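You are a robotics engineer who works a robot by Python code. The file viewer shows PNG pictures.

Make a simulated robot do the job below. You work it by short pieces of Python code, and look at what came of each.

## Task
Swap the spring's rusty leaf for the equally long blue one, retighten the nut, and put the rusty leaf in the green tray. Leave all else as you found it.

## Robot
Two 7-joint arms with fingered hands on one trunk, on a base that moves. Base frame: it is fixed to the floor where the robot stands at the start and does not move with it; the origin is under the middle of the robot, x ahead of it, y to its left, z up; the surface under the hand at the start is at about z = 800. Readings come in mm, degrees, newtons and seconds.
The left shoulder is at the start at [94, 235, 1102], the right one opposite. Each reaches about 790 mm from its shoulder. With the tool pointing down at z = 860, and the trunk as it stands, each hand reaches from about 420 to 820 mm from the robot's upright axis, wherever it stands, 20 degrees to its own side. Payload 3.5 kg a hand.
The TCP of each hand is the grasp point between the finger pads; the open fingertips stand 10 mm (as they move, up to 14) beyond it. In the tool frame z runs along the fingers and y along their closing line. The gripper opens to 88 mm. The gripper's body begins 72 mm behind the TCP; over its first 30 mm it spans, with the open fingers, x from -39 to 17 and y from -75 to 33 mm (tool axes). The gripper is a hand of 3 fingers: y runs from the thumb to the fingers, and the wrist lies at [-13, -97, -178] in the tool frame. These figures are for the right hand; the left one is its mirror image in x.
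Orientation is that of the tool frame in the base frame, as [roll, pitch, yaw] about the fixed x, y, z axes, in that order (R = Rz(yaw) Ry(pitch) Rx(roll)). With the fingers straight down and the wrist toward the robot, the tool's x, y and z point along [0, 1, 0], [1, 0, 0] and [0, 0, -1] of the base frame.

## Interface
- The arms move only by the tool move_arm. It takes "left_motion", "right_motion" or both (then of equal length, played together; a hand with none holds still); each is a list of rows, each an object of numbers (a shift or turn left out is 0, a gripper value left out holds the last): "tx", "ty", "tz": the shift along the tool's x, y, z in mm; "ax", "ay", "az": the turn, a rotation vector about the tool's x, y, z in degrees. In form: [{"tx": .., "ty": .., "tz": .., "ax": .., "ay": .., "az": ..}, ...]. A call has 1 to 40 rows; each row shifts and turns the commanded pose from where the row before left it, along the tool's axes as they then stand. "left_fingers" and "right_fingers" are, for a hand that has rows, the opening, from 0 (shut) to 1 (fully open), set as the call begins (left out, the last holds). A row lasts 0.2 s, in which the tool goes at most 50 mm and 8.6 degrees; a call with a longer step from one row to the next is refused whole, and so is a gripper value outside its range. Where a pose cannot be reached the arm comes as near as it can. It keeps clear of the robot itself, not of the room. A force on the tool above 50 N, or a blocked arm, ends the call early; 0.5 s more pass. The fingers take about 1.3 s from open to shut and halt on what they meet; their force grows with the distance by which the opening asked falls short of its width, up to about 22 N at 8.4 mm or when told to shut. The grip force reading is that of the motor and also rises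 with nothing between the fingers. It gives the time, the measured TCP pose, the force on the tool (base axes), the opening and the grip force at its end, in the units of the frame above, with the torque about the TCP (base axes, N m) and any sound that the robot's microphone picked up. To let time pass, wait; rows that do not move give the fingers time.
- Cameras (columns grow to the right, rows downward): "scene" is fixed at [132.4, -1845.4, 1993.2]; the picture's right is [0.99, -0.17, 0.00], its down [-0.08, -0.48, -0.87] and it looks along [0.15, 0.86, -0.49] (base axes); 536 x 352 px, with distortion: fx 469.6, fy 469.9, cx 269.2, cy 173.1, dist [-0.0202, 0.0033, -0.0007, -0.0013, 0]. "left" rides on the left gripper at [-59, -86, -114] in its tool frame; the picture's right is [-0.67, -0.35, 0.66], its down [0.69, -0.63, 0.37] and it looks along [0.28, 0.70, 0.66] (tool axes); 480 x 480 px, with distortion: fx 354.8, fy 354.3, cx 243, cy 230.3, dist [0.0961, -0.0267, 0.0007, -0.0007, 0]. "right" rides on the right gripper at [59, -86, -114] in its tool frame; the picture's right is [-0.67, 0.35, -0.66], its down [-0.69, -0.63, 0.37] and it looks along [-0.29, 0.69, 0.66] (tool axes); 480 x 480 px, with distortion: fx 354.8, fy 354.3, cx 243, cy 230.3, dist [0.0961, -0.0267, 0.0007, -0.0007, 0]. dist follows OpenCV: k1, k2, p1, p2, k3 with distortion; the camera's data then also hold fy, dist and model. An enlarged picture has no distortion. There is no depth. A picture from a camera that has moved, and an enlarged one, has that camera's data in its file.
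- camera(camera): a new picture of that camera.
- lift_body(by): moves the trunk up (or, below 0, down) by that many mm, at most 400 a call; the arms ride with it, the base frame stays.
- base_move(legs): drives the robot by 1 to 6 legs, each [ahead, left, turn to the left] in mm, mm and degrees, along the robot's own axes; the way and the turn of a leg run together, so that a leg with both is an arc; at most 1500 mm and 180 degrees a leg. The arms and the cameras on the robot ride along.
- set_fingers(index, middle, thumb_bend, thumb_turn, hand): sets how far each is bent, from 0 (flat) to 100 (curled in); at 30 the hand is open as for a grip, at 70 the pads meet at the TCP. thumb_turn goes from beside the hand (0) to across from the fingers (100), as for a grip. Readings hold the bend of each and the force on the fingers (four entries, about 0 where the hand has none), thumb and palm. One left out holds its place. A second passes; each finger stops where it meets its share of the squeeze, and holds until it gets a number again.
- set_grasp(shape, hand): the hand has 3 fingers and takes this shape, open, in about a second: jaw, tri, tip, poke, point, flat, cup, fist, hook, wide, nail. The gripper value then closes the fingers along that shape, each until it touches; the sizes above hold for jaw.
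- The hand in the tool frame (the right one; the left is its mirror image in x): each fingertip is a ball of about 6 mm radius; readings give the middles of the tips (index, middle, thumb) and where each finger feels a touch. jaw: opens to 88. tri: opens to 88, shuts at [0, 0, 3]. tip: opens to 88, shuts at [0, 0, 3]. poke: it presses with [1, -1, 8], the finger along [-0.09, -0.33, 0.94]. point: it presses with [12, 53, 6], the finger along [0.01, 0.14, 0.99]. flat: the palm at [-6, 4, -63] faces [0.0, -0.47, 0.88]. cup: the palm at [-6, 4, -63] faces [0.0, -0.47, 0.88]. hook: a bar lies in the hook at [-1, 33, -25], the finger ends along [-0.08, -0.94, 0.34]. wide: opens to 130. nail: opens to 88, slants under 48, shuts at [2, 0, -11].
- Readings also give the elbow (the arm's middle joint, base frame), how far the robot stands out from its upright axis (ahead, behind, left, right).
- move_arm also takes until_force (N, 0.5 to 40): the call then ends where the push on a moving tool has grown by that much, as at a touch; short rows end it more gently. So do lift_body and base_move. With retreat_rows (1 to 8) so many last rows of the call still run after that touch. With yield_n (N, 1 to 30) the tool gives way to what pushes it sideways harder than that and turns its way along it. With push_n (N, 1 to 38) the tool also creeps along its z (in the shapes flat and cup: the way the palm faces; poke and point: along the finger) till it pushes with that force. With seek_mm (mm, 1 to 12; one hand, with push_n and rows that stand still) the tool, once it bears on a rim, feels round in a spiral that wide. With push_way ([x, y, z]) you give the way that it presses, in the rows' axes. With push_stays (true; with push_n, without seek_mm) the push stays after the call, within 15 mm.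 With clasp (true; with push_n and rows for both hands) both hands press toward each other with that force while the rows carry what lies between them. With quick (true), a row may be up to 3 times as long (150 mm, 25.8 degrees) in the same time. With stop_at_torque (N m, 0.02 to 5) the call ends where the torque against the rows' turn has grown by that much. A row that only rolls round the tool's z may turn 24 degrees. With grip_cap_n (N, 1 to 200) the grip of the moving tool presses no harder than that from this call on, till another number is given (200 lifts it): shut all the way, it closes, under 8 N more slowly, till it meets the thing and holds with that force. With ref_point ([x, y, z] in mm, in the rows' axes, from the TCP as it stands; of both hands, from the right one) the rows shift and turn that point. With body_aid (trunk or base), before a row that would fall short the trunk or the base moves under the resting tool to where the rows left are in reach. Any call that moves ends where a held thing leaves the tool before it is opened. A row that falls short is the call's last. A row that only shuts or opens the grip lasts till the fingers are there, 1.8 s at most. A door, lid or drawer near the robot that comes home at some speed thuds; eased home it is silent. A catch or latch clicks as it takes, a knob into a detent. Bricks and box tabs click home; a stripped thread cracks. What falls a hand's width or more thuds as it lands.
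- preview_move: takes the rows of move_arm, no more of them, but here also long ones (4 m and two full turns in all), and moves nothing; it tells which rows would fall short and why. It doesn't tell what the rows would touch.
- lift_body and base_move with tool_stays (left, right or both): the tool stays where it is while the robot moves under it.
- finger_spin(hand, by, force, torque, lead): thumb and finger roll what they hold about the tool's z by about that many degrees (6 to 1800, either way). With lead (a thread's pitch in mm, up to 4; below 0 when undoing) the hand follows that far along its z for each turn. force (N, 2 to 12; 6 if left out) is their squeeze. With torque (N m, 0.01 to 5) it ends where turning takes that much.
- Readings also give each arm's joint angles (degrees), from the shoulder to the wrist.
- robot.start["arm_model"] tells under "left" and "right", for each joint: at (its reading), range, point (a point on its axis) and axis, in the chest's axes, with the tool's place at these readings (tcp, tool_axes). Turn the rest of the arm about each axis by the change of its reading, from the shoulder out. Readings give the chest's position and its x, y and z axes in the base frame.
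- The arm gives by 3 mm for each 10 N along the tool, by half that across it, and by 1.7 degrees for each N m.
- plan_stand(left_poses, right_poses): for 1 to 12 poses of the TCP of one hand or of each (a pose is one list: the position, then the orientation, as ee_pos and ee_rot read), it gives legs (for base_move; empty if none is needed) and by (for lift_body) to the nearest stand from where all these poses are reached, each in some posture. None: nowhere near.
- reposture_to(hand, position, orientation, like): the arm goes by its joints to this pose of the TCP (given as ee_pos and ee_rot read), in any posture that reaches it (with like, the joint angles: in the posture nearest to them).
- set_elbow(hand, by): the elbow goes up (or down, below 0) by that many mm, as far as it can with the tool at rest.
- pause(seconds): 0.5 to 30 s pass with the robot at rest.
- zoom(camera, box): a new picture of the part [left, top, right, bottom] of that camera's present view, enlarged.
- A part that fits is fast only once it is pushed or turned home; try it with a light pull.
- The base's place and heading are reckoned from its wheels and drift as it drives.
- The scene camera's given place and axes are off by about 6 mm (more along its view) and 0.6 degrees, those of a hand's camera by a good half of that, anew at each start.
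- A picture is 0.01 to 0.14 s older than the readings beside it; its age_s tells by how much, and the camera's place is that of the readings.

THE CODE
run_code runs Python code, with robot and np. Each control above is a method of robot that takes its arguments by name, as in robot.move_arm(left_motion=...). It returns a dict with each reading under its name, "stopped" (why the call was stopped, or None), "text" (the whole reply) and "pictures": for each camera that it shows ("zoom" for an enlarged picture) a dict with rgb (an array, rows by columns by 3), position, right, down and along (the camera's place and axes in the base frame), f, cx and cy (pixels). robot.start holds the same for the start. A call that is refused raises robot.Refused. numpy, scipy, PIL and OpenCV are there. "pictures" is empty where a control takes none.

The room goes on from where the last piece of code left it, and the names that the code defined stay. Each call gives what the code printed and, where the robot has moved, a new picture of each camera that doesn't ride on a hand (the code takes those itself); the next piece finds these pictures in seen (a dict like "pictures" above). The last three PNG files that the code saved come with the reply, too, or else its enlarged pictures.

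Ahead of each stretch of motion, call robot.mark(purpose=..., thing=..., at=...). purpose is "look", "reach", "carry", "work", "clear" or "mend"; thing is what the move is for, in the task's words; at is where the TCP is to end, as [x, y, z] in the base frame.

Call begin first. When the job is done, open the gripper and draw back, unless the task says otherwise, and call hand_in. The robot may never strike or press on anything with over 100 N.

Request:
begin()

```text
The code runs in /workdir/runs/start0.
time: 0.0
left_ee_pos: [447.6, 296.4, 1154.8]
left_ee_rot: [-179.9, 0.1, 90.1]
left_wrist_force: [0.0, 0.5, -0.4]
left_torque: [0.03, 0.05, -0.05]
left_width: 87.7
left_gripper_force: 0.1
left_shape: jaw
left_bend: [30.0, 30.0, 30.0, 97.0]
left_finger forces: [0.0, 0.1, 0.0, 0.1, 0.1, 0.1]
left_fingertips: [[-4.5, 48.9, 1.6], [8.6, 49.8, 2.5], [0.3, -49.9, 1.0]]
left_joint angles: [89.6, 94.8, -32.8, 118.2, 132.5, -115.6, 87.9]
left_elbow: [195.8, 502.9, 1194.7]
right_ee_pos: [540.3, -87.0, 1099.5]
right_ee_rot: [-179.8, 0.0, 90.0]
right_wrist_force: [0.4, 0.0, -1.1]
right_torque: [0.0, -0.02, 0.03]
right_width: 87.6
right_gripper_force: 0.1
right_shape: jaw
right_bend: [30.0, 30.0, 30.0, 97.0]
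right_finger forces: [0.0, 0.0, 0.1, 0.0, 0.1, 0.0]
right_fingertips: [[5.4, 48.6, 1.4], [-9.7, 50.0, 3.1], [-0.3, -50.3, 1.4]]
right_joint angles: [121.9, 59.1, -78.4, 104.4, -128.4, 99.5, -136.9]
right_elbow: [326.2, -363.5, 1246.6]
trunk travel left (down, up): [-175.0, 280.0]
robot x, y, heading: [0.9, -4.7, -0.2]
stands out: [604.0, 230.0, 572.0, 424.0]
chest position: [35.4, 0.8, 1095.1]
chest axes: [[0.9781, -0.0002, -0.2083], [0.0, 1.0, -0.0008], [0.2083, 0.0008, 0.9781]]
at 0 s; pictures: scene
```

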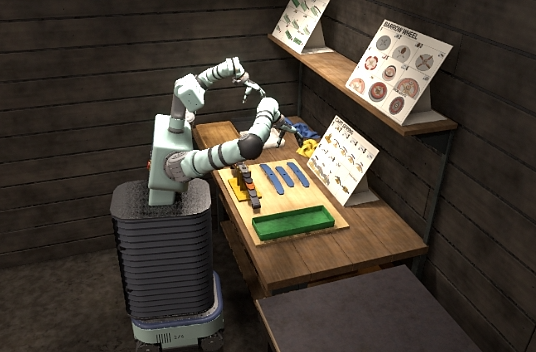

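```python
from PIL import Image
import json
print({k:v for k,v in robot.start.items() if k not in('pictures','text')})
def sv(p,name,scale=1):
    im=Image.fromarray(p['rgb'])
    if scale!=1: im=im.resize((int(im.width*scale),int(im.height*scale)),Image.LANCZOS)
    im.save(name)
z=robot.zoom(camera='scene',box=[215,140,365,250]); print(z['text'])
Z0=z['pictures']['zoom']; sv(Z0,'z0.png')
l=robot.camera(camera='left'); r=robot.camera(camera='right')
L0=l['pictures']['left'];R0=r['pictures']['right']
sv(L0,'l0.png',2); sv(R0,'r0.png',2)
for p in (Z0,L0,R0): print({k:v for k,v in p.items() if k!='rgb'},p['rgb'].shape)
```

```text
{'stopped': None, 'time': 0.0, 'left_ee_pos': [447.6, 296.4, 1154.8], 'left_ee_rot': [-179.9, 0.1, 90.1], 'left_wrist_force': [0.0, 0.5, -0.4], 'left_torque': [0.03, 0.05, -0.05], 'left_width': 87.7, 'left_gripper_force': 0.1, 'left_shape': 'jaw', 'left_bend': [30.0, 30.0, 30.0, 97.0], 'left_finger forces': [0.0, 0.1, 0.0, 0.1, 0.1, 0.1], 'left_fingertips': [[-4.5, 48.9, 1.6], [8.6, 49.8, 2.5], [0.3, -49.9, 1.0]], 'left_joint angles': [89.6, 94.8, -32.8, 118.2, 132.5, -115.6, 87.9], 'left_elbow': [195.8, 502.9, 1194.7], 'right_ee_pos': [540.3, -87.0, 1099.5], 'right_ee_rot': [-179.8, 0.0, 90.0], 'right_wrist_force': [0.4, 0.0, -1.1], 'right_torque': [0.0, -0.02, 0.03], 'right_width': 87.6, 'right_gripper_force': 0.1, 'right_shape': 'jaw', 'right_bend': [30.0, 30.0, 30.0, 97.0], 'right_finger forces': [0.0, 0.0, 0.1, 0.0, 0.1, 0.0], 'right_fingertips': [[5.4, 48.6, 1.4], [-9.7, 50.0, 3.1], [-0.3, -50.3, 1.4]], 'right_joint angles': [121.9, 59.1, -78.4, 104.4, -128.4, 99.5, -136.9], 'right_elbow': [326.2, -363.5, 1246.6], 'trunk travel left (down, up)': [-175.0, 280.0], 'robot x, y, heading': [0.9, -4.7, -0.2], 'stands out': [604.0, 230.0, 572.0,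 424.0], 'chest position': [35.4, 0.8, 1095.1], 'chest axes': [[0.9781, -0.0002, -0.2083], [0.0, 1.0, -0.0008], [0.2083, 0.0008, 0.9781]], 'arm_model': {'left': {'at': [89.58, 94.79, -32.82, 118.24, 132.46, -115.6, 87.94], 'range': [[-66.0, 170.0], [-23.0, 147.0], [-147.0, 147.0], [2.0, 144.0], [-164.0, 164.0], [-164.0, 164.0], [-172.0, 172.0]], 'point': [[36.0, 172.2, 0.7], [55.8, 233.7, 19.8], [75.1, 318.0, 45.8], [135.5, 504.4, 128.8], [181.9, 453.9, 195.9], [253.5, 306.6, 300.5], [295.2, 306.6, 264.6]], 'axis': [[0.0012, -0.9551, -0.2963], [0.0041, -0.2962, 0.9551], [-0.2136, -0.9333, -0.2886], [0.8188, -0.0098, -0.574], [-0.3684, 0.7578, -0.5385], [-0.9442, -0.032, -0.3278], [-0.7567, -0.0008, 0.6538]], 'slides': [False, False, False, False, False, False, False], 'tcp': [385.8, 294.0, 147.1], 'tool_axes': [[-0.0009, 1.0, 0.0001], [0.9775, 0.0009, 0.2109], [0.2109, 0.0003, -0.9775]]}, 'right': {'at': [121.91, 59.08, -78.39, 104.35, -128.41, 99.5, -136.91], 'range': [[-66.0, 170.0], [-23.0, 147.0], [-147.0, 147.0], [2.0, 144.0], [-164.0, 164.0], [-164.0, 164.0], [-172.0, 172.0]], 'point': [[36.0, -173.9, 0.5], [52.8, -232.3, 29.6], [109.7, -279.4, 81.5], [255.5, -364.9, 210.8], [301.7, -286.4, 240.7], [355.7, -101.3, 265.8], [397.2, -101.3, 229.8]], 'axis': [[-0.0009, -0.9556, 0.2948], [0.5315, -0.2501, -0.8093], [0.63, -0.522, 0.5751], [-0.6346, 0.081, 0.7686], [0.2776, 0.952, 0.1289], [-0.0092, 0.6329, -0.7742], [0.7562, 0.0009, -0.6544]], 'slides': [False, False, False, False, False, False, False], 'tcp': [487.7, -88.4, 112.3], 'tool_axes': [[-0.0005, 1.0, 0.0007], [0.9777, 0.0004, 0.2101], [0.2101, 0.0008, -0.9777]]}}}
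3.19 times; it has an f, cx and cy of its own
{'position': array([  132.4, -1845.4,  1993.2]), 'right': array([ 0.9858, -0.1678,  0.    ]), 'down': array([-0.0822, -0.4829, -0.8718]), 'along': array([ 0.1463,  0.8595, -0.4898]), 'f': 1496.3, 'cx': 201.3, 'cy': 105.3, 'age_s': 0.024} (351, 536, 3)
{'position': array([ 361.6,  236.2, 1269.7]), 'right': array([-0.3466, -0.6713, -0.6551]), 'down': array([-0.63  ,  0.684 , -0.3677]), 'along': array([ 0.6949,  0.2853, -0.66  ]), 'f': 354.8, 'cx': 243.0, 'cy': 230.3, 'fy': 354.3, 'dist': array([ 0.0961, -0.0267,  0.0007, -0.0007,  0.    ]), 'model': 'radial', 'age_s': 0.039} (480, 480, 3)
{'position': array([ 454.4,  -27.2, 1212.7]), 'right': array([ 0.3495, -0.6699,  0.6551]), 'down': array([-0.6299, -0.6855, -0.3649]), 'along': array([ 0.6935, -0.2851, -0.6616]), 'f': 354.8, 'cx': 243.0, 'cy': 230.3, 'fy': 354.3, 'dist': array([ 0.0961, -0.0267,  0.0007, -0.0007,  0.    ]), 'model': 'radial', 'age_s': 0.017} (480, 480, 3)
at 0 s; pictures: z0.png, l0.png, r0.png
```

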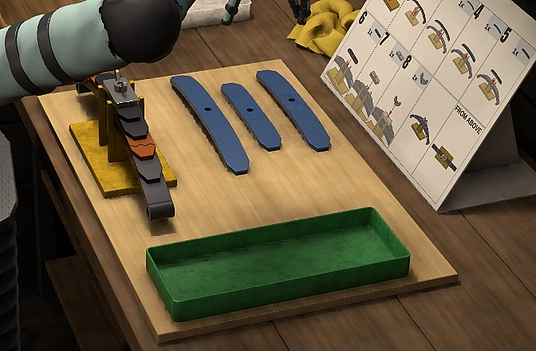

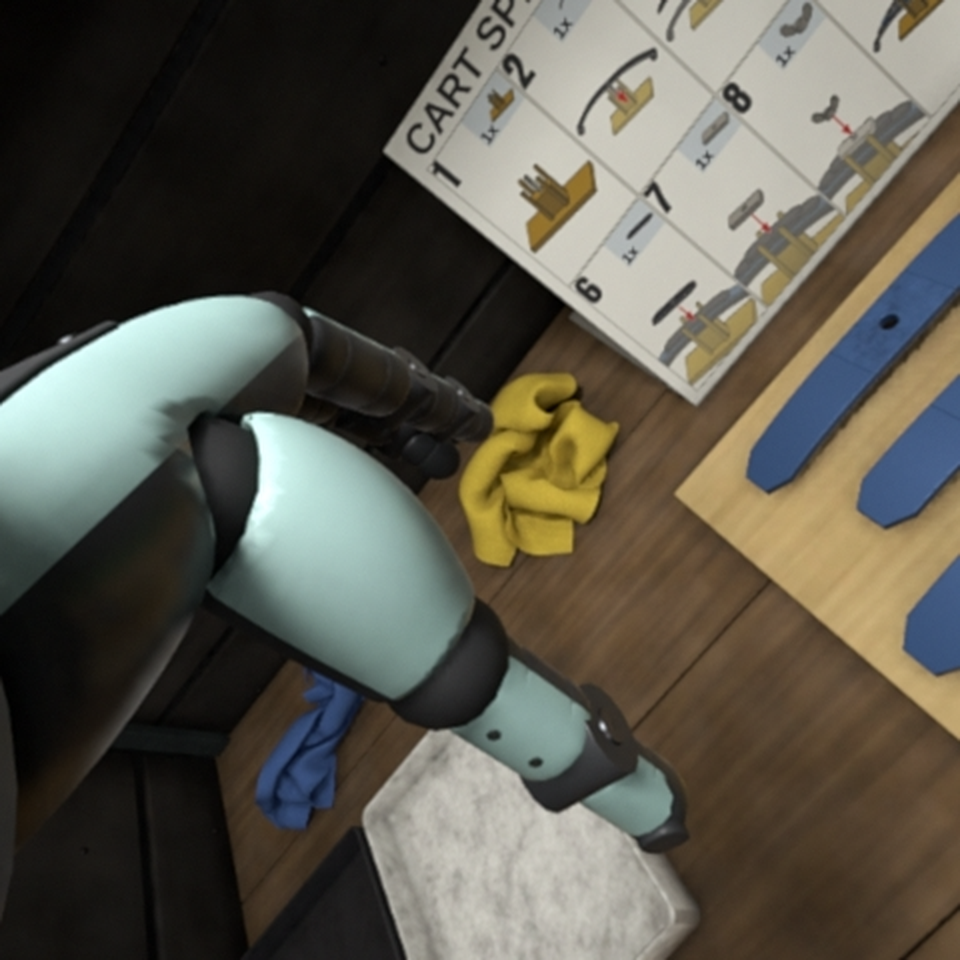

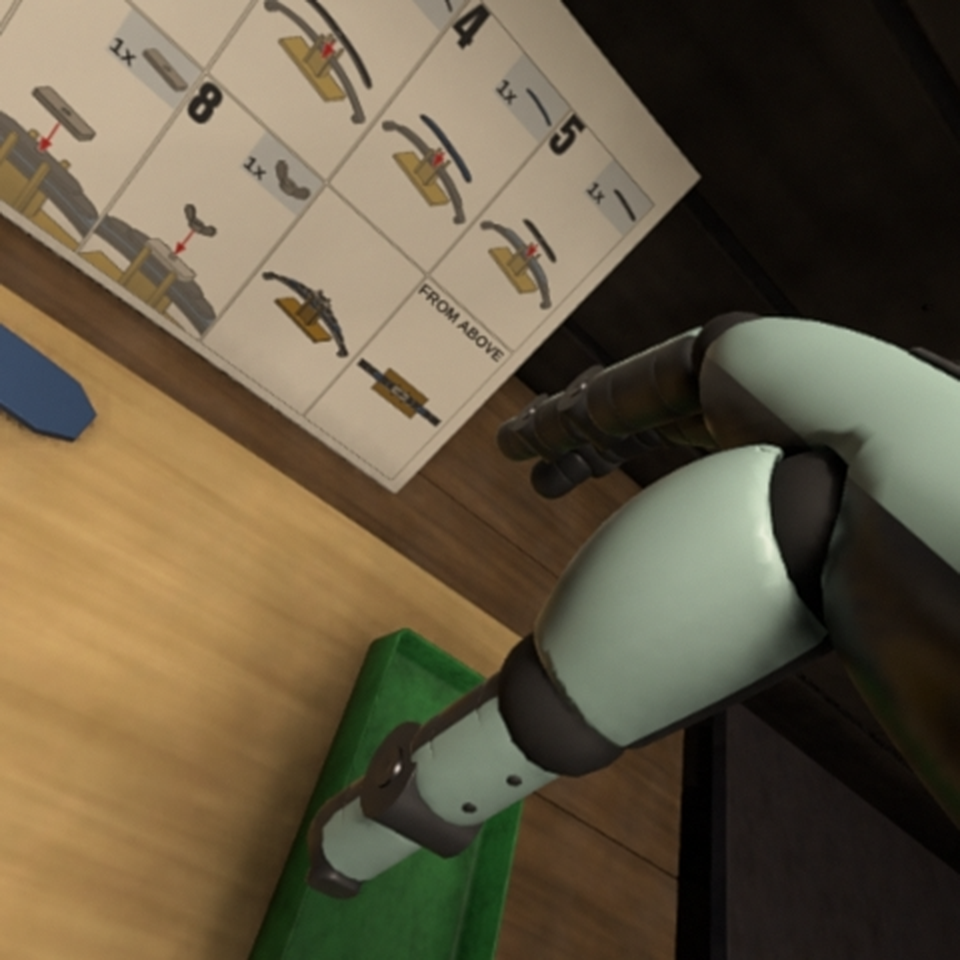

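```python
z=robot.zoom(camera='scene',box=[218,152,308,216]); Z1=z['pictures']['zoom']; sv(Z1,'z1.png',2); print(z['text'])
z=robot.zoom(camera='scene',box=[300,110,390,205]); Z2=z['pictures']['zoom']; sv(Z2,'z2.png',2)
z=robot.zoom(camera='right',box=[0,0,250,250]); Z3=z['pictures']['zoom']; sv(Z3,'z3.png',2)
for p in (Z1,Z2): print({k:v for k,v in p.items() if k!='rgb'},p['rgb'].shape)
```

```text
5.48 times; it has an f, cx and cy of its own
{'position': array([  132.4, -1845.4,  1993.2]), 'right': array([ 0.9858, -0.1678,  0.    ]), 'down': array([-0.0822, -0.4829, -0.8718]), 'along': array([ 0.1463,  0.8595, -0.4898]), 'f': 2574.7, 'cx': 301.9, 'cy': 115.6, 'age_s': 0.024} (351, 536, 3)
{'position': array([  132.4, -1845.4,  1993.2]), 'right': array([ 0.9858, -0.1678,  0.    ]), 'down': array([-0.0822, -0.4829, -0.8718]), 'along': array([ 0.1463,  0.8595, -0.4898]), 'f': 1731.5, 'cx': -12.2, 'cy': 232.9, 'age_s': 0.024} (351, 536, 3)
at 0 s; pictures: z1.png, z2.png, z3.png
```

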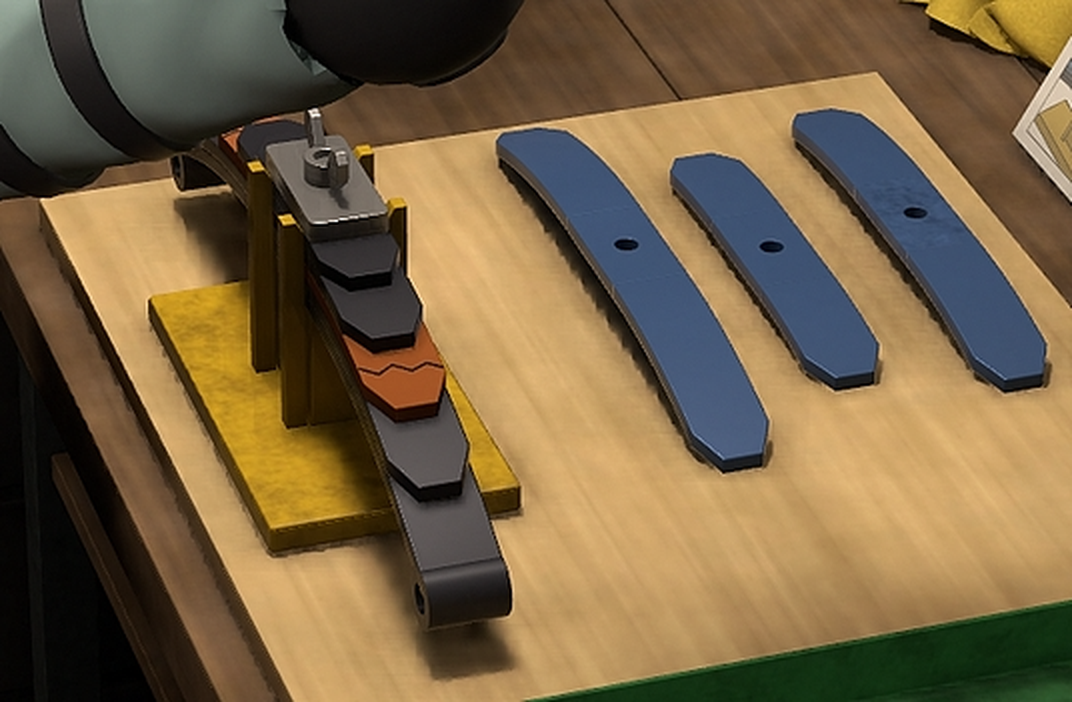

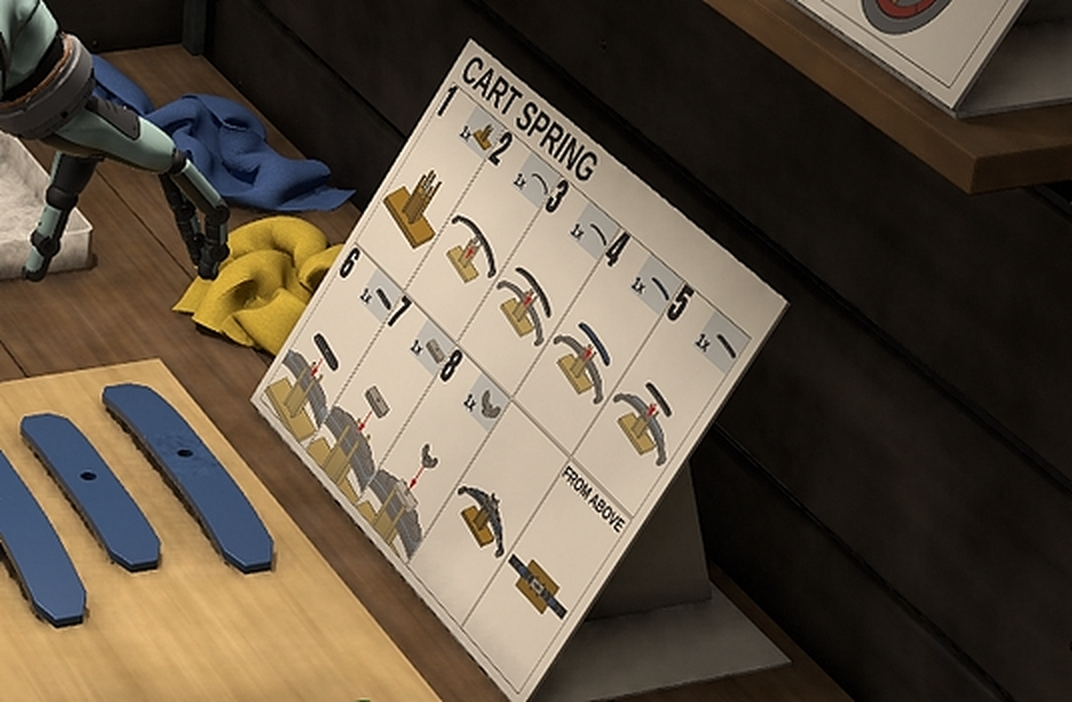

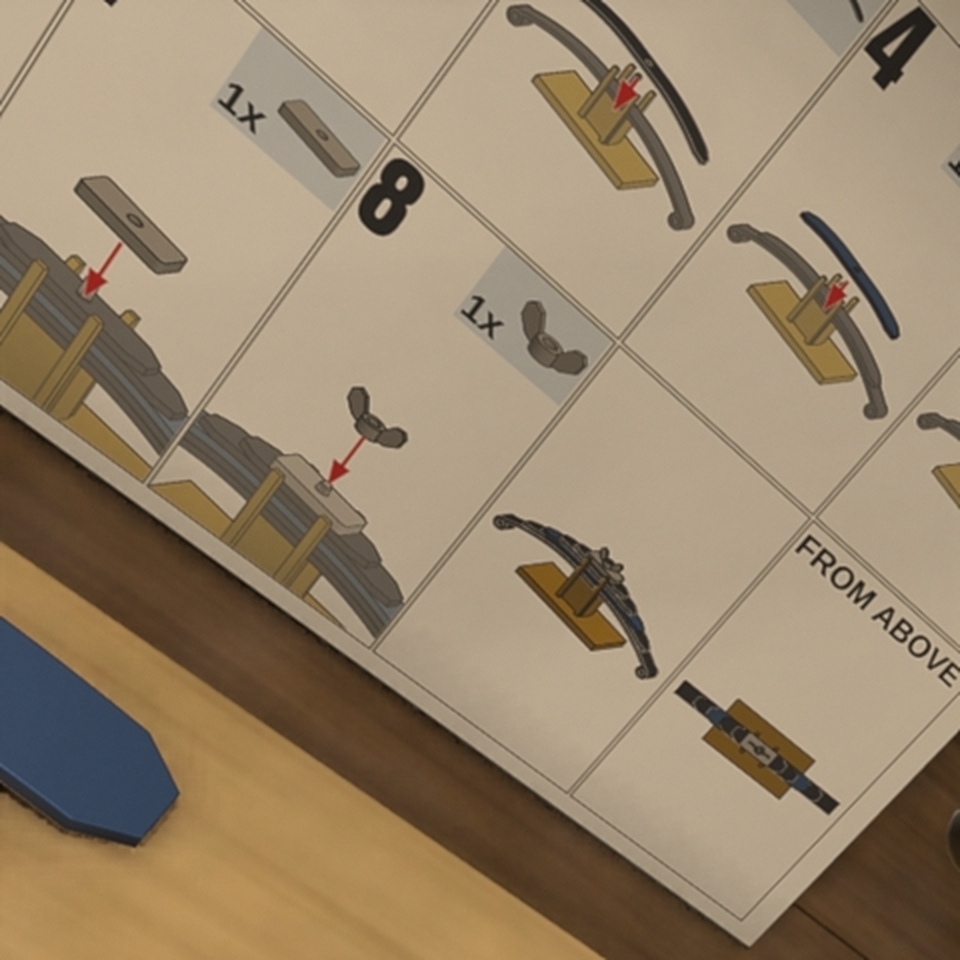

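```python
import cv2
from scipy.spatial.transform import Rotation as Rot
np.set_printoptions(precision=1,suppress=True,linewidth=150)
def Kof(p):
    return np.array([[p['f'],0,p['cx']],[0,p.get('fy',p['f']),p['cy']],[0,0,1.]]), np.array(p.get('dist',np.zeros(5)),float)
def Rof(p):
    M=np.array([p['right'],p['down'],p['along']],float).T
    u,s,vt=np.linalg.svd(M); return u@vt
def ray(p,u,v,s=1):
    K,d=Kof(p)
    u=(u+.5)/s-.5; v=(v+.5)/s-.5
    n=cv2.undistortPoints(np.array([[[u,v]]],float),K,d)[0,0]
    r=Rof(p)@np.array([n[0],n[1],1]); return np.array(p['position'],float),r/np.linalg.norm(r)
def onz(p,u,v,z,s=1):
    o,r=ray(p,u,v,s); return o+r*(z-o[2])/r[2]
def proj(p,X,s=1):
    K,d=Kof(p); X=np.atleast_2d(np.array(X,float))
    c=(X-p['position'])@Rof(p)
    q=cv2.projectPoints(c,np.zeros(3),np.zeros(3),K,d)[0][:,0]
    return (q+.5)*s-.5
def tri(obs):
    A=np.zeros((3,3));b=np.zeros(3);rs=[]
    for o in obs:
        c,r=ray(*o); M=np.eye(3)-np.outer(r,r);A+=M;b+=M@c;rs.append((c,M))
    X=np.linalg.solve(A,b); return X,[round(float(np.linalg.norm(M@(X-c))),1) for c,M in rs]
print('board corner far', tri([(Z1,877,72,2),(L0,677,494,2)]))
print('hole 3', tri([(Z1,915,212,2),(L0,889,321,2)]))
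print('leaf3 near tip', tri([(Z1,1043,376,2),(R0,95,413,2)]),tri([(Z1,1005,380,2),(R0,77,435,2)]))
print('tray corner',tri([(Z0,372,208),(R0,405,630,2)]))
for n,(u,v,z) in dict(bc1=(877,72,800),bc2=(40,200,800),h1=(626,244,825),h2=(771,246,815),h3=(915,212,820),
   l1n=(742,458,808),l1f=(525,129,808),l2n=(855,375,808),l2f=(697,155,808),l3n=(1024,378,808),l3f=(818,110,808),
   base1=(273,551,800),base2=(521,510,800),base3=(150,318,800),post1=(295,427,810),post2=(263,371,810)).items():
    print(n,onz(Z1,u,v,z,2))
for u,v,z in [(160,334,800),(458,273,800),(172,301,830),(146,249,830),(372,208,830),(410,254,830),(176,322,800),(408,274,800)]: print(onz(Z0,u,v,z))
z=robot.zoom(camera='scene',box=[222,155,272,205]); Z4=z['pictures']['zoom']; sv(Z4,'z4.png',2.5); print(z['text'])
```

```text
board corner far (array([636.8, 302.8, 848.9]), [6.8, 6.8])
hole 3 (array([620.5, 143.3, 861.3]), [8.1, 8.1])
leaf3 near tip (array([649.1,  16.5, 845.8]), [7.4, 7.4]) (array([632.2,  13.4, 847.5]), [8.2, 8.2])
tray corner (array([ 659.6, -182.9,  864.9]), [7.0, 7.0])
bc1 [650.8 386.3 800. ]
bc2 [227.9 324.1 800. ]
h1 [489.2 191.3 825. ]
h2 [558.4 195.6 815. ]
h3 [629.4 207.3 820. ]
l1n [511.8  25.7 808. ]
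l1f [465.4 341.4 808. ]
l2n [575.1  86.3 808. ]
l2f [543.2 301.2 808. ]
l3n [649.  71. 808.]
l3f [610.2 336.8 808. ]
base1 [303.   -1.9 800. ]
base2 [412.2  12.6 800. ]
base3 [269.5 203.5 800. ]
post1 [322.4  80.8 810. ]
post2 [313.8 130.9 810. ]
[ 336.4 -332.   800. ]
[ 754.3 -268.3  800. ]
[ 356.3 -305.1  830. ]
[ 339.2 -183.8  830. ]
[ 668.1 -137.2  830. ]
[ 688.6 -255.2  830. ]
[ 360.4 -310.8  800. ]
[ 686.7 -259.2  800. ]
7.01 times; it has an f, cx and cy of its own
at 0 s; pictures: z4.png
```

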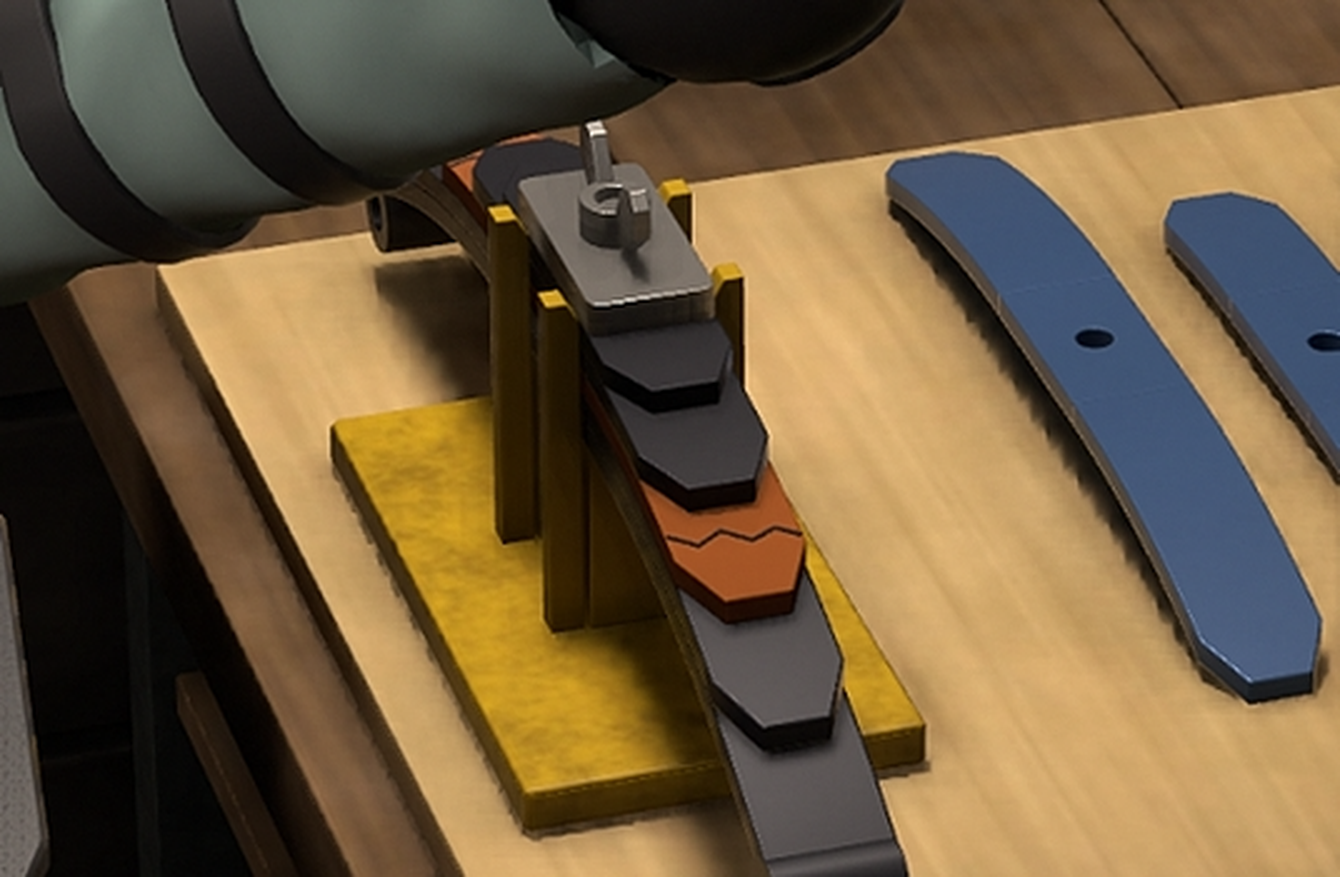

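```python
z=robot.zoom(camera='left',box=[280,0,480,260]); Z5=z['pictures']['zoom']; sv(Z5,'z5.png',2)
z=robot.zoom(camera='scene',box=[305,135,365,200]); Z6=z['pictures']['zoom']; sv(Z6,'z6.png',2.5)
z=robot.zoom(camera='left',box=[330,80,480,380]); Z7=z['pictures']['zoom']; sv(Z7,'z7.png',2)
```

```text
at 0 s; pictures: z5.png, z6.png, z7.png
```

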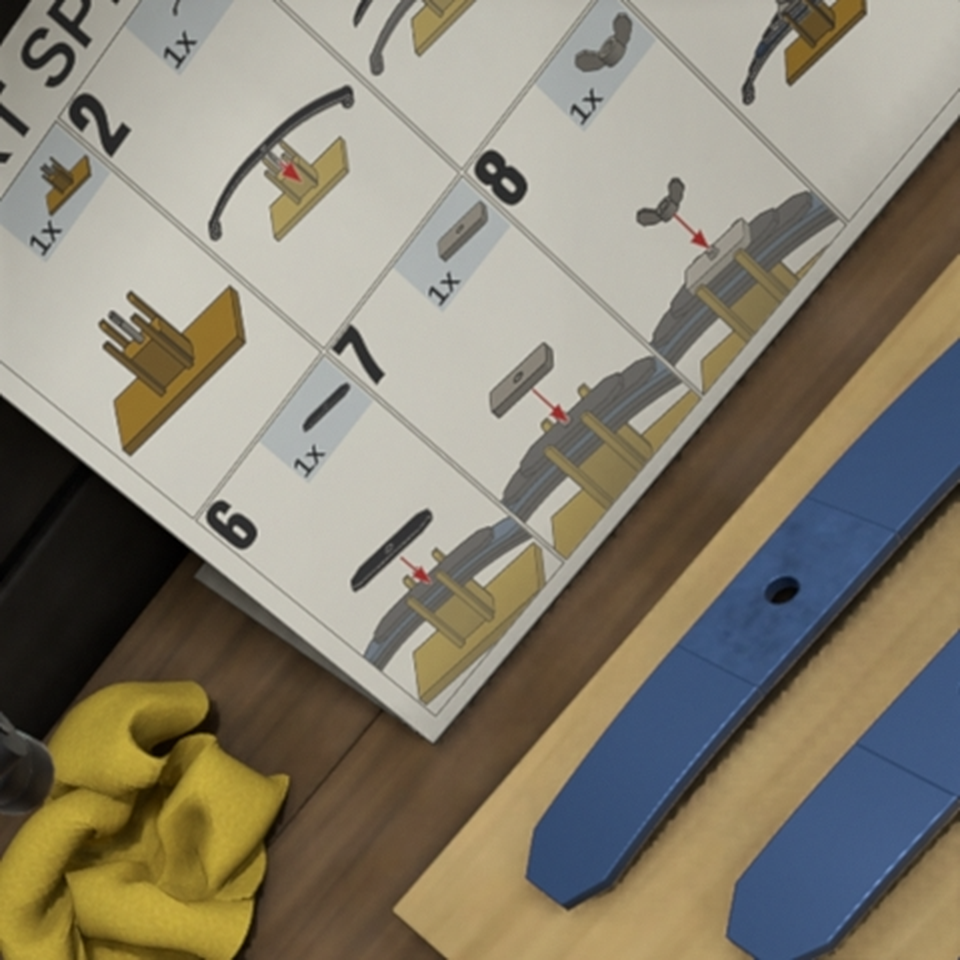

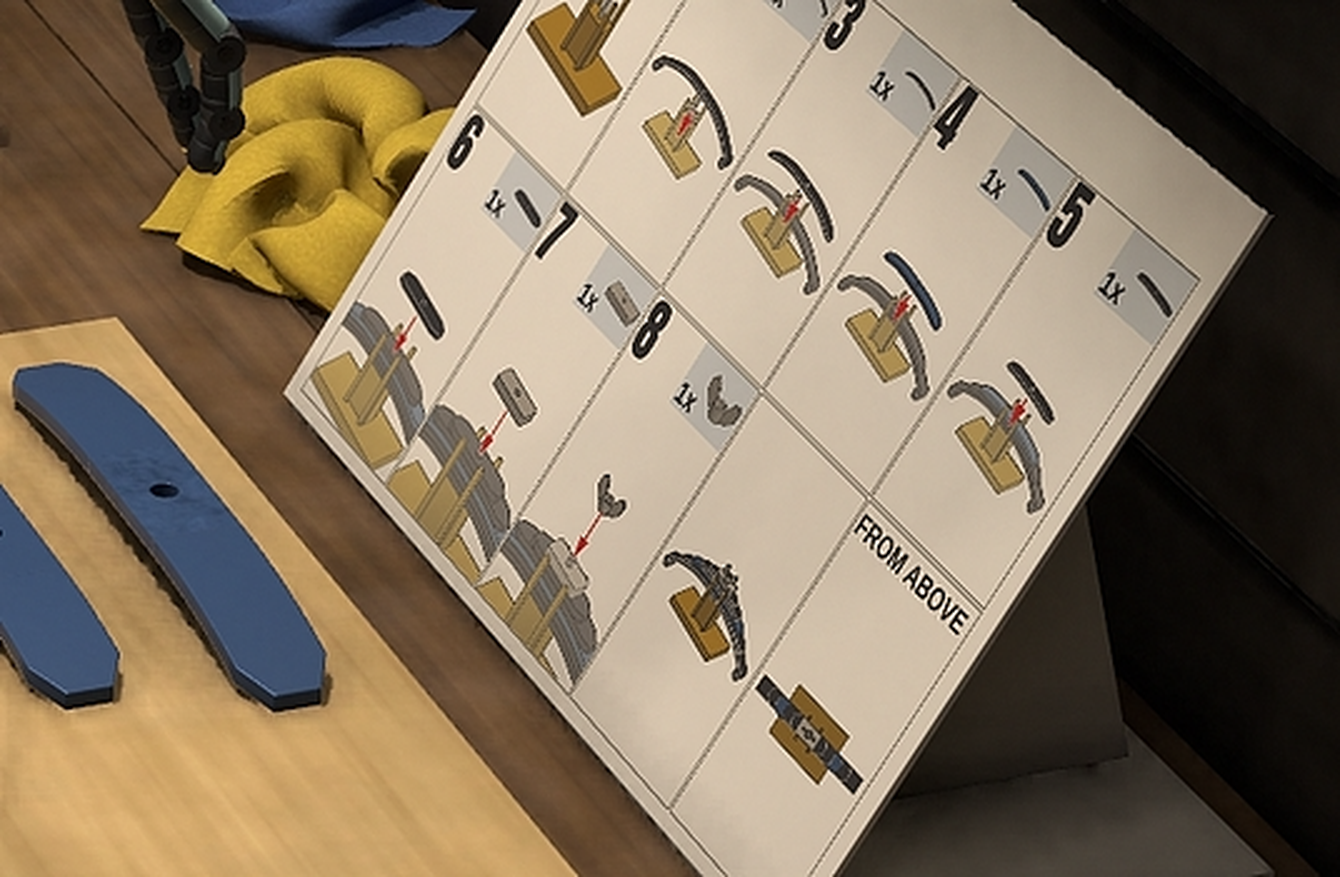

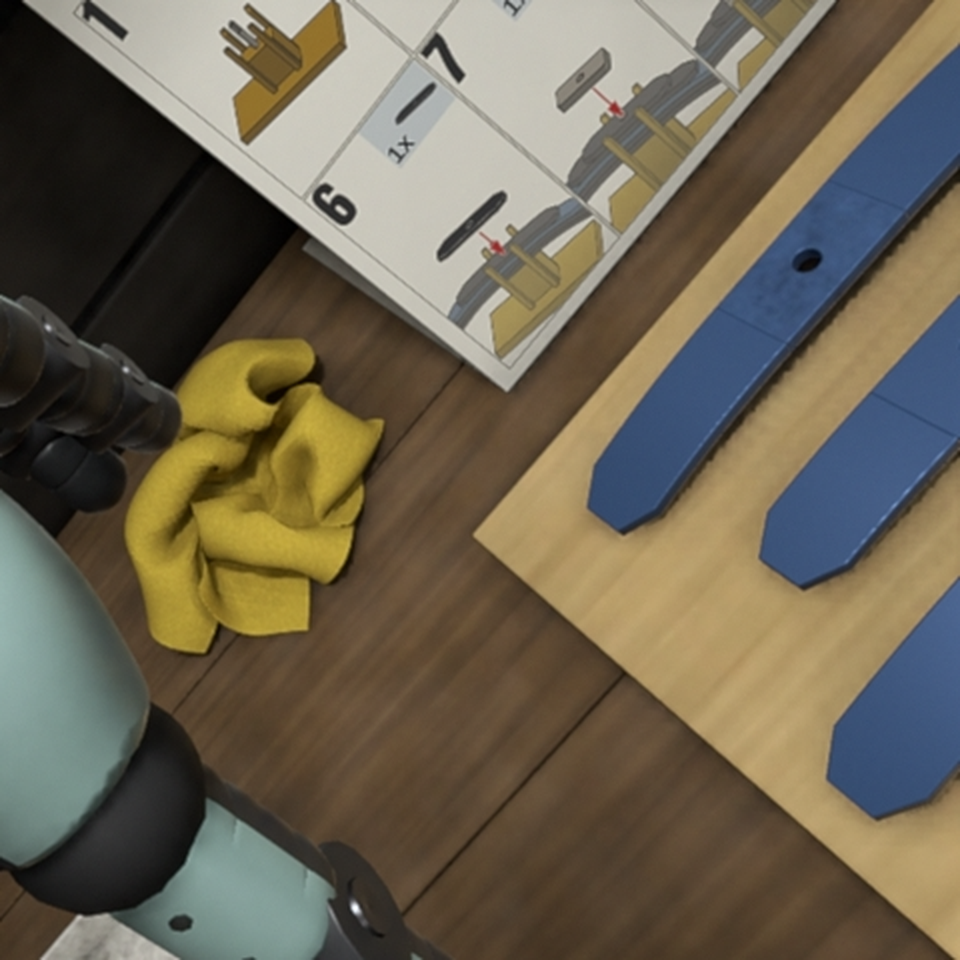

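```python
from scipy.optimize import least_squares
print(tri([(Z5,465,172,2),(Z3,393,141,2)]), tri([(Z5,701,396,2),(Z3,148,484,2)]), tri([(Z5,849,221,2),(Z3,371,650,2)]))
pts=[
 [('L',Z5,465,172,2),('R',Z3,393,141,2),('S',Z6,664,290,2.5)],
 [('L',Z5,701,396,2),('R',Z3,148,484,2),('S',Z6,476,587,2.5)],
 [('L',Z5,849,221,2),('R',Z3,371,650,2),('S',Z6,571,695,2.5)],
 [('R',Z3,617,342,2),('S',Z6,763,391,2.5)],
 [('R',Z3,815,520,2),('S',Z6,870,498,2.5)],
 [('R',Z3,571,794,2),('S',Z6,671,810,2.5)],
 [('L',Z5,328,350,2),('S',Z6,567,195,2.5)],
 [('L',Z5,781,590,2),('S',Z6,164,490,2.5)],
 [('L',Z5,394,909,2),('S',Z6,116,317,2.5)],
 [('R',Z3,179,793,2),('S',Z6,321,690,2.5)],
 [('R',Z3,137,836,2),('S',Z6,272,698,2.5)],
 [('L',Z5,709,249,2),('R',Z3,329,484,2),('S',Z6,576,556,2.5)],
 [('L',Z5,568,421,2),('R',Z3,86,297,2),('S',Z6,481,453,2.5)],
 [('R',R0,405,630,2),('S',Z0,372,208,1)],
 [('R',R0,700,177,2),('S',Z6,1270,215,2.5)],
 [('L',L0,385,150,2),('S',Z2,471,38,2)],
]
def adj(p,d):
    q=dict(p); R=Rot.from_rotvec(np.radians(d[3:])).as_matrix()
    q['position']=np.array(p['position'])+d[:3]
    for k in('right','down','along'): q[k]=R@np.array(p[k])
    return q
X0=np.array([tri([o[1:] for o in P])[0] for P in pts])
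def res(x):
    D=dict(S=x[:6],L=x[6:12],R=x[12:18]); X=x[18:].reshape(-1,3); r=[]
    for P,Xi in zip(pts,X):
        for c,p,u,v,s in P: r+=list((proj(adj(p,D[c]),Xi,s)[0]-[u,v])/2.)
    r+=list(D['S']/np.array([5,5,5,.4,.4,.4]))+list(D['L']/np.array([2,2,2,.25,.25,.25]))+list(D['R']/np.array([2,2,2,.25,.25,.25]))
    return np.array(r)
so=least_squares(res,np.r_[np.zeros(18),X0.ravel()])
print(np.round(so.x[:18].reshape(3,6),2).tolist()); print(so.x[18:].reshape(-1,3)); print(np.abs(so.fun).max(),so.cost)
DS=so.x[:6]
```

```text
(array([804.1, 103.2, 932.8]), [1.2, 1.2]) (array([743.5,  93.2, 821.6]), [1.5, 1.5]) (array([753.2,  16. , 824.1]), [1.3, 1.3])
[[2.83, 1.26, -1.0, -0.54, -0.38, -0.51], [-1.42, 1.81, 0.29, 0.1, 0.14, 0.28], [0.97, -2.01, -0.13, 0.08, -0.06, -0.35]]
[[ 818.7  104.   921.6]
 [ 753.5   93.7  808.8]
 [ 765.6   13.8  808.9]
 [ 831.4   24.9  921.5]
 [ 843.3  -56.2  922.5]
 [ 778.5  -66.2  809. ]
 [ 805.5  182.6  921.7]
 [ 645.5  141.5  833.3]
 [ 667.3  315.2  812.8]
 [ 674.    16.6  818.6]
 [ 655.9   15.   818.2]
 [ 778.1   56.9  840.3]
 [ 764.8  136.3  840.6]
 [ 679.3 -195.1  846.5]
 [ 939.6 -131.3 1061.3]
 [ 872.1  283.6 1062.3]]
1.385275461183844 9.103504980788932
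at 0 s; pictures: none, as the robot has not moved
```

```python
A0,A1,A4=adj(Z0,DS),adj(Z1,DS),adj(Z4,DS)
zb=812
for n,(u,v,z) in dict(bc1=(877,72,zb),bc2=(40,200,zb),h1=(626,244,zb+29),h2=(771,246,zb+14),h3=(915,212,zb+21),
   l1n=(742,458,zb+7),l1f=(525,129,zb+12),l2n=(855,375,zb+7),l2f=(697,155,zb+9),l3n=(1024,378,zb+7),l3f=(818,110,zb+10),
   base1=(273,551,zb),base2=(521,510,zb),base3=(150,318,zb),post1=(295,427,zb+10),post2=(263,371,zb+10)).items():
    print(n,onz(A1,u,v,z,2))
print('tray')
for u,v,z in [(160,334,zb),(458,273,zb),(172,301,846),(146,249,846),(372,208,846),(410,254,846),(176,322,zb),(408,274,zb)]: print(onz(A0,u,v,z))
def ony(p,u,v,y,s=1):
    o,r=ray(p,u,v,s); return o+r*(y-o[1])/r[1]
b1=onz(A4,555,630,zb+10,2.5); b2=onz(A4,505,541,zb+10,2.5); print(b1,b2)
print(ony(A4,545,308,b1[1],2.5),ony(A4,494,222,b2[1],2.5))
for y in (90,100,110): print(ony(A4,615,199,y,2.5))
```

```text
bc1 [667.6 315.8 812. ]
bc2 [254.6 254.9 812. ]
h1 [507.  120.7 841. ]
h2 [576.5 133.8 826. ]
h3 [645.1 141.7 833. ]
l1n [530.  -29.5 819. ]
l1f [485.  264.7 824. ]
l2n [592.3  28.9 819. ]
l2f [561.5 231.9 821. ]
l3n [664.8  14.4 819. ]
l3f [626.7 264.3 822. ]
base1 [325.5 -57.6 812. ]
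base2 [432.3 -43.6 812. ]
base3 [294.2 139.5 812. ]
post1 [344.9  21.6 822. ]
post2 [336.9  69.6 822. ]
tray
[ 355.8 -376.   812. ]
[ 766.4 -314.6  812. ]
[ 374.3 -355.8  846. ]
[ 358.4 -239.2  846. ]
[ 679.8 -194.2  846. ]
[ 699.4 -307.7  846. ]
[ 379.4 -355.5  812. ]
[ 700.  -305.7  812. ]
[342.3  22.2 822. ] [334.5  70.  822. ]
[341.9  22.2 921.4] [334.1  70.  921.7]
[369.1  90.  914.6]
[370.3 100.  909. ]
[371.5 110.  903.5]
at 0 s; pictures: none, as the robot has not moved
```

```python
def P(x,y,z,yaw): return [x,y,z,180,0,yaw]
RP=[P(363,48,900,99),P(363,48,980,99),P(645,142,830,99),P(645,142,950,99),P(530,-275,830,9),P(530,-275,950,9),P(600,-90,825,99)]
for nm,kw in dict(r=dict(right_poses=RP),
   l1=dict(left_poses=[P(363,48,935,y) for y in (9,54,99,144,189)]),
   l2=dict(left_poses=[P(363,48,935,y) for y in (-81,-36,9,54,99)]),
   l3=dict(left_poses=[P(363,48,935,y) for y in (-36,9,54,99,144)]),
   l4=dict(left_poses=[P(363,48,935,99),P(645,142,830,99)]),
   r1=dict(right_poses=[P(363,48,935,y) for y in (9,54,99,144,189)]),
   r2=dict(right_poses=[P(363,48,935,y) for y in (99,144,189,234,279)]),
   r3=dict(right_poses=[P(363,48,900,99)]),
   r4=dict(right_poses=[P(530,-275,830,189),P(363,48,900,99)]),
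   ).items():
    try: print(nm,robot.plan_stand(**kw)['text'])
    except Exception as e: print(nm,e)
```

```text
r legs: [[75.0, -75.0, 0.0], [0.0, 0.0, 30.0]]
by: 0.0
l1 legs: []
by: 0.0
l2 legs: []
by: 0.0
l3 legs: []
by: 0.0
l4 legs: []
by: 0.0
r1 legs: []
by: 0.0
r2 legs: []
by: 0.0
r3 legs: []
by: 0.0
r4 legs: []
by: -100.0
at 0 s; pictures: scene
```

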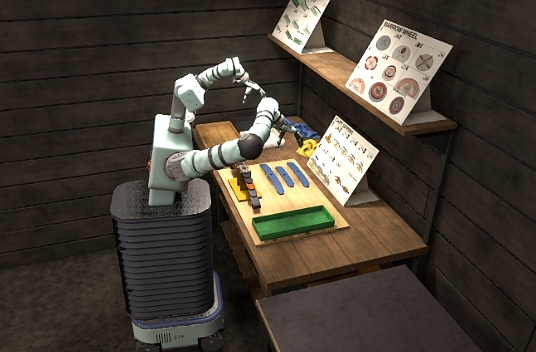

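```python
from scipy.spatial.transform import Slerp
ST=dict(robot.start)
def Rm(rpy): return Rot.from_euler('xyz',rpy,degrees=True)
def Rd(yaw): return Rm([180,0,yaw])
def meas(h): return np.array(ST[h+'_ee_pos'],float),Rm(ST[h+'_ee_rot'])
def torows(p0,R0,poses):
    rows=[]
    for p,R in poses:
        t=R0.inv().apply(np.array(p)-p0); a=np.degrees((R0.inv()*R).as_rotvec())
        rows.append(dict(tx=float(t[0]),ty=float(t[1]),tz=float(t[2]),ax=float(a[0]),ay=float(a[1]),az=float(a[2])))
        p0,R0=np.array(p,float),R
    return rows
def pv(h,poses,show=True):
    p0,R0=meas(h)
    try:
        r=robot.preview_move(**{h+'_motion':torows(p0,R0,poses)})
        if show: print(h,r['text'])
        return r
    except Exception as e: print('refused',e)
N=np.array([363,48,935.])
r=pv('left',[(N+[0,0,80],Rd(99)),(N,Rd(99))]); print(r.keys())
pv('left',[(N+[0,0,80],Rd(99)),(N,Rd(99))]+[(N,Rd(y)) for y in range(84,-130,-15)])
pv('left',[(N+[0,0,80],Rd(99)),(N,Rd(99))]+[(N,Rd(y)) for y in range(114,250,15)])
pv('right',[(N+[0,0,80],Rd(99)),(N,Rd(99))]+[(N,Rd(y)) for y in range(84,-30,-15)])
pv('right',[(N+[0,0,80],Rd(99)),(N,Rd(99))]+[(N,Rd(y)) for y in range(114,320,15)])
pv('right',[(N+[0,0,80],Rd(99)),(N-[0,0,40],Rd(99)),(N+[0,0,50],Rd(99)),([645,142,950],Rd(99)),([645,142,830],Rd(99))])
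pv('right',[(N+[0,0,80],Rd(99)),(N-[0,0,40],Rd(99)),(N+[0,0,50],Rd(99)),([530,-275,950],Rd(9)),([530,-275,835],Rd(9))])
pv('right',[(N+[0,0,80],Rd(99)),(N-[0,0,40],Rd(99)),(N+[0,0,50],Rd(99)),([530,-275,950],Rd(189)),([530,-275,835],Rd(189))])
pv('left',[([645,142,950],Rd(99)),([645,142,830],Rd(99)),([645,142,980],Rd(99)),(N+[0,0,50],Rd(99)),(N-[0,0,40],Rd(99))])
```

```text
left every row is in reach
left fingertips at the last pose, as now bent (base frame): [[411.0, 50.0, 935.0], [410.0, 64.0, 934.0], [313.0, 39.0, 935.0]]
dict_keys(['stopped', 'text', 'every row is in reach', 'left fingertips at the last pose, as now bent (base frame)', 'pictures'])
left every row is in reach
left fingertips at the last pose, as now bent (base frame): [[325.0, 80.0, 934.0], [316.0, 69.0, 933.0], [402.0, 17.0, 936.0]]
left left hand would fall short: row 6, 7, 8, 9, 10, 11, 12 (row 6: the arm would meet the robot's body; short by 0.0 mm and 10.0 degrees; another posture of the arm reaches the last pose; with body_aid the robot looks for a place from which the rows are in reach)
left fingertips at the last pose, as now bent (base frame): [[318.0, 69.0, 934.0], [312.0, 56.0, 933.0], [409.0, 29.0, 936.0]]
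right every row is in reach
right fingertips at the last pose, as now bent (base frame): [[349.0, 0.0, 934.0], [336.0, 4.0, 933.0], [380.0, 94.0, 936.0]]
right right hand would fall short: row 16 (row 16: the arm would meet the robot's body; short by 0.0 mm and 10.0 degrees; another posture of the arm reaches the last pose; with body_aid the robot looks for a place from which the rows are in reach)
right fingertips at the last pose, as now bent (base frame): [[327.0, 13.0, 934.0], [317.0, 23.0, 933.0], [401.0, 79.0, 936.0]]
right every row is in reach
right fingertips at the last pose, as now bent (base frame): [[692.0, 154.0, 830.0], [695.0, 140.0, 829.0], [595.0, 134.0, 831.0]]
right every row is in reach
right fingertips at the last pose, as now bent (base frame): [[542.0, -323.0, 835.0], [528.0, -326.0, 834.0], [521.0, -226.0, 836.0]]
right right hand would fall short: row 4, 5 (row 4: joint 7 at its end (1 is at the shoulder); short by 176.0 mm and 43.0 degrees; another posture of the arm reaches the last pose; with body_aid the robot looks for a place from which the rows are in reach)
right fingertips at the last pose, as now bent (base frame): [[517.0, -228.0, 835.0], [530.0, -225.0, 834.0], [537.0, -325.0, 836.0]]
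left every row is in reach
left fingertips at the last pose, as now bent (base frame): [[411.0, 50.0, 895.0], [410.0, 64.0, 894.0], [313.0, 39.0, 895.0]]
at 0 s; pictures: scene
```

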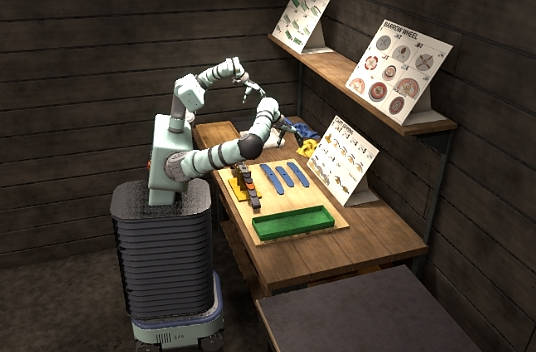

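```python
from scipy.interpolate import CubicSpline, PchipInterpolator
def upd(r):
    for k,v in r.items():
        if k not in('pictures','text'): ST[k]=v
    return r
def rep(h,r=None):
    r=r or ST
    print(h,'t',r.get('time'),'stop',r.get('stopped'),'pos',r[h+'_ee_pos'],'rot',r[h+'_ee_rot'],'F',r[h+'_wrist_force'],'T',r[h+'_torque'],'w',r[h+'_width'],'g',r[h+'_gripper_force'],'ff',r[h+'_finger forces'])
    for k,v in r.items():
        if 'sound' in k or 'hear' in k or 'short' in k: print('  ',k,v)
def path(h,wps,v=40,w=8.0,n=None,ease=True):
    """wps: list of (pos, Rotation); smooth path from the measured pose; returns poses per row"""
    p0,R0=meas(h)
    ps=[p0]+[np.array(p,float) for p,_ in wps]; Rs=[R0]+[R for _,R in wps]
    seg=[max(np.linalg.norm(ps[i+1]-ps[i])/v,np.degrees((Rs[i].inv()*Rs[i+1]).magnitude())/w,1e-3) for i in range(len(wps))]
    t=np.r_[0,np.cumsum(seg)]
    f=PchipInterpolator(t,np.array(ps)) if len(ps)>2 else (lambda s: np.array([np.interp(s,t,np.array(ps)[:,k]) for k in range(3)]).T)
    sl=Slerp(t,Rot.concatenate(Rs))
    m=n or max(1,int(np.ceil(t[-1]))+(1 if ease and t[-1]>1 else 0))
    while True:
        st=np.ones(m)
        if ease and m>2: st[0]=st[-1]=.5
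        s=np.clip(np.cumsum(st)/st.sum()*t[-1],0,t[-1])
        poses=list(zip(f(s),[sl(x) for x in s]))
        rows=torows(p0,R0,poses)
        if all(np.linalg.norm([r['tx'],r['ty'],r['tz']])<49 and np.linalg.norm([r['ax'],r['ay'],r['az']])<8.5 for r in rows): return rows
        m+=1
def go(h,wps,v=40,w=8.0,n=None,fingers=None,ease=True,check=True,**kw):
    rows=path(h,wps,v,w,n,ease)
    if check:
        t=robot.preview_move(**{h+'_motion':rows})['text']
        if 'every row is in reach' not in t: raise RuntimeError(t)
    a={h+'_motion':rows}
    if fingers is not None: a[h+'_fingers']=fingers
    r=upd(robot.move_arm(**a,**kw)); rep(h,r); return r
def cam(h,name=None,s=2):
    p=robot.camera(camera=h)['pictures'][h]
    if name: sv(p,name,s)
    return p
def zoomat(h,X,half,name=None,s=2):
    p=robot.camera(camera=h)['pictures'][h]
    if h=='scene': u,v=proj(adj(p,DS),X)[0]
    else: u,v=proj(p,X)[0]
    H,W=p['rgb'].shape[:2]
    hx=half*W/H if h=='scene' else half
    u=np.clip(u,hx,W-hx); v=np.clip(v,half,H-half)
    q=robot.zoom(camera=h,box=[int(u-hx),int(v-half),int(u+hx),int(v+half)])['pictures']['zoom']
    if name: sv(q,name,s)
    return q
robot.mark(purpose='reach',thing='nut',at=[363,48,935])
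r=go('left',[([405,165,1085],Rd(15))]); print(r['text'])
L1=cam('left','l1.png'); L1z=zoomat('left',N,60,'l1z.png')
```

```text
left t 3.2 stop None pos [403.3, 163.0, 1085.9] rot [-179.9, -0.4, 15.0] F [0.0, 0.1, -0.1] T [0.0, 0.01, 0.02] w 87.7 g 0.1 ff [0.0, 0.1, 0.0, 0.0, 0.0, 0.0]
time: 3.2
left_ee_pos: [403.3, 163.0, 1085.9]
left_ee_rot: [-179.9, -0.4, 15.0]
left_wrist_force: [0.0, 0.1, -0.1]
left_torque: [0.0, 0.01, 0.02]
left_width: 87.7
left_gripper_force: 0.1
left_shape: jaw
left_bend: [30.0, 30.0, 30.0, 97.0]
left_finger forces: [0.0, 0.1, 0.0, 0.0, 0.0, 0.0]
left_fingertips: [[-4.5, 48.9, 1.6], [8.6, 49.8, 2.5], [0.3, -49.9, 1.0]]
left_joint angles: [74.4, 72.5, -20.6, 121.0, 144.6, -102.4, 27.6]
left_elbow: [279.0, 474.2, 1106.6]
right_ee_pos: [540.6, -87.3, 1099.4]
right_ee_rot: [-179.7, 0.1, 90.0]
right_wrist_force: [0.3, 0.9, 1.1]
right_torque: [0.01, -0.01, 0.04]
right_width: 87.6
right_gripper_force: 0.1
right_shape: jaw
right_bend: [30.0, 30.0, 30.0, 97.0]
right_finger forces: [0.0, 0.0, 0.1, 0.1, 0.0, 0.0]
right_fingertips: [[5.4, 48.6, 1.4], [-9.7, 50.0, 3.1], [-0.3, -50.3, 1.4]]
right_joint angles: [122.2, 59.1, -78.4, 104.3, -128.3, 99.7, -137.1]
right_elbow: [330.3, -361.0, 1248.9]
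left joints allow a turn about the tool's z of: [30.0, -150.0]
trunk travel left (down, up): [-175.0, 280.0]
robot x, y, heading: [0.9, -4.7, -0.2]
stands out: [604.0, 230.0, 549.0, 424.0]
chest position: [37.0, 1.0, 1093.9]
chest axes: [[0.9776, -0.0002, -0.2104], [0.0, 1.0, -0.0005], [0.2104, 0.0005, 0.9776]]
at 3 s; pictures: scene, l1.png, l1z.png
```

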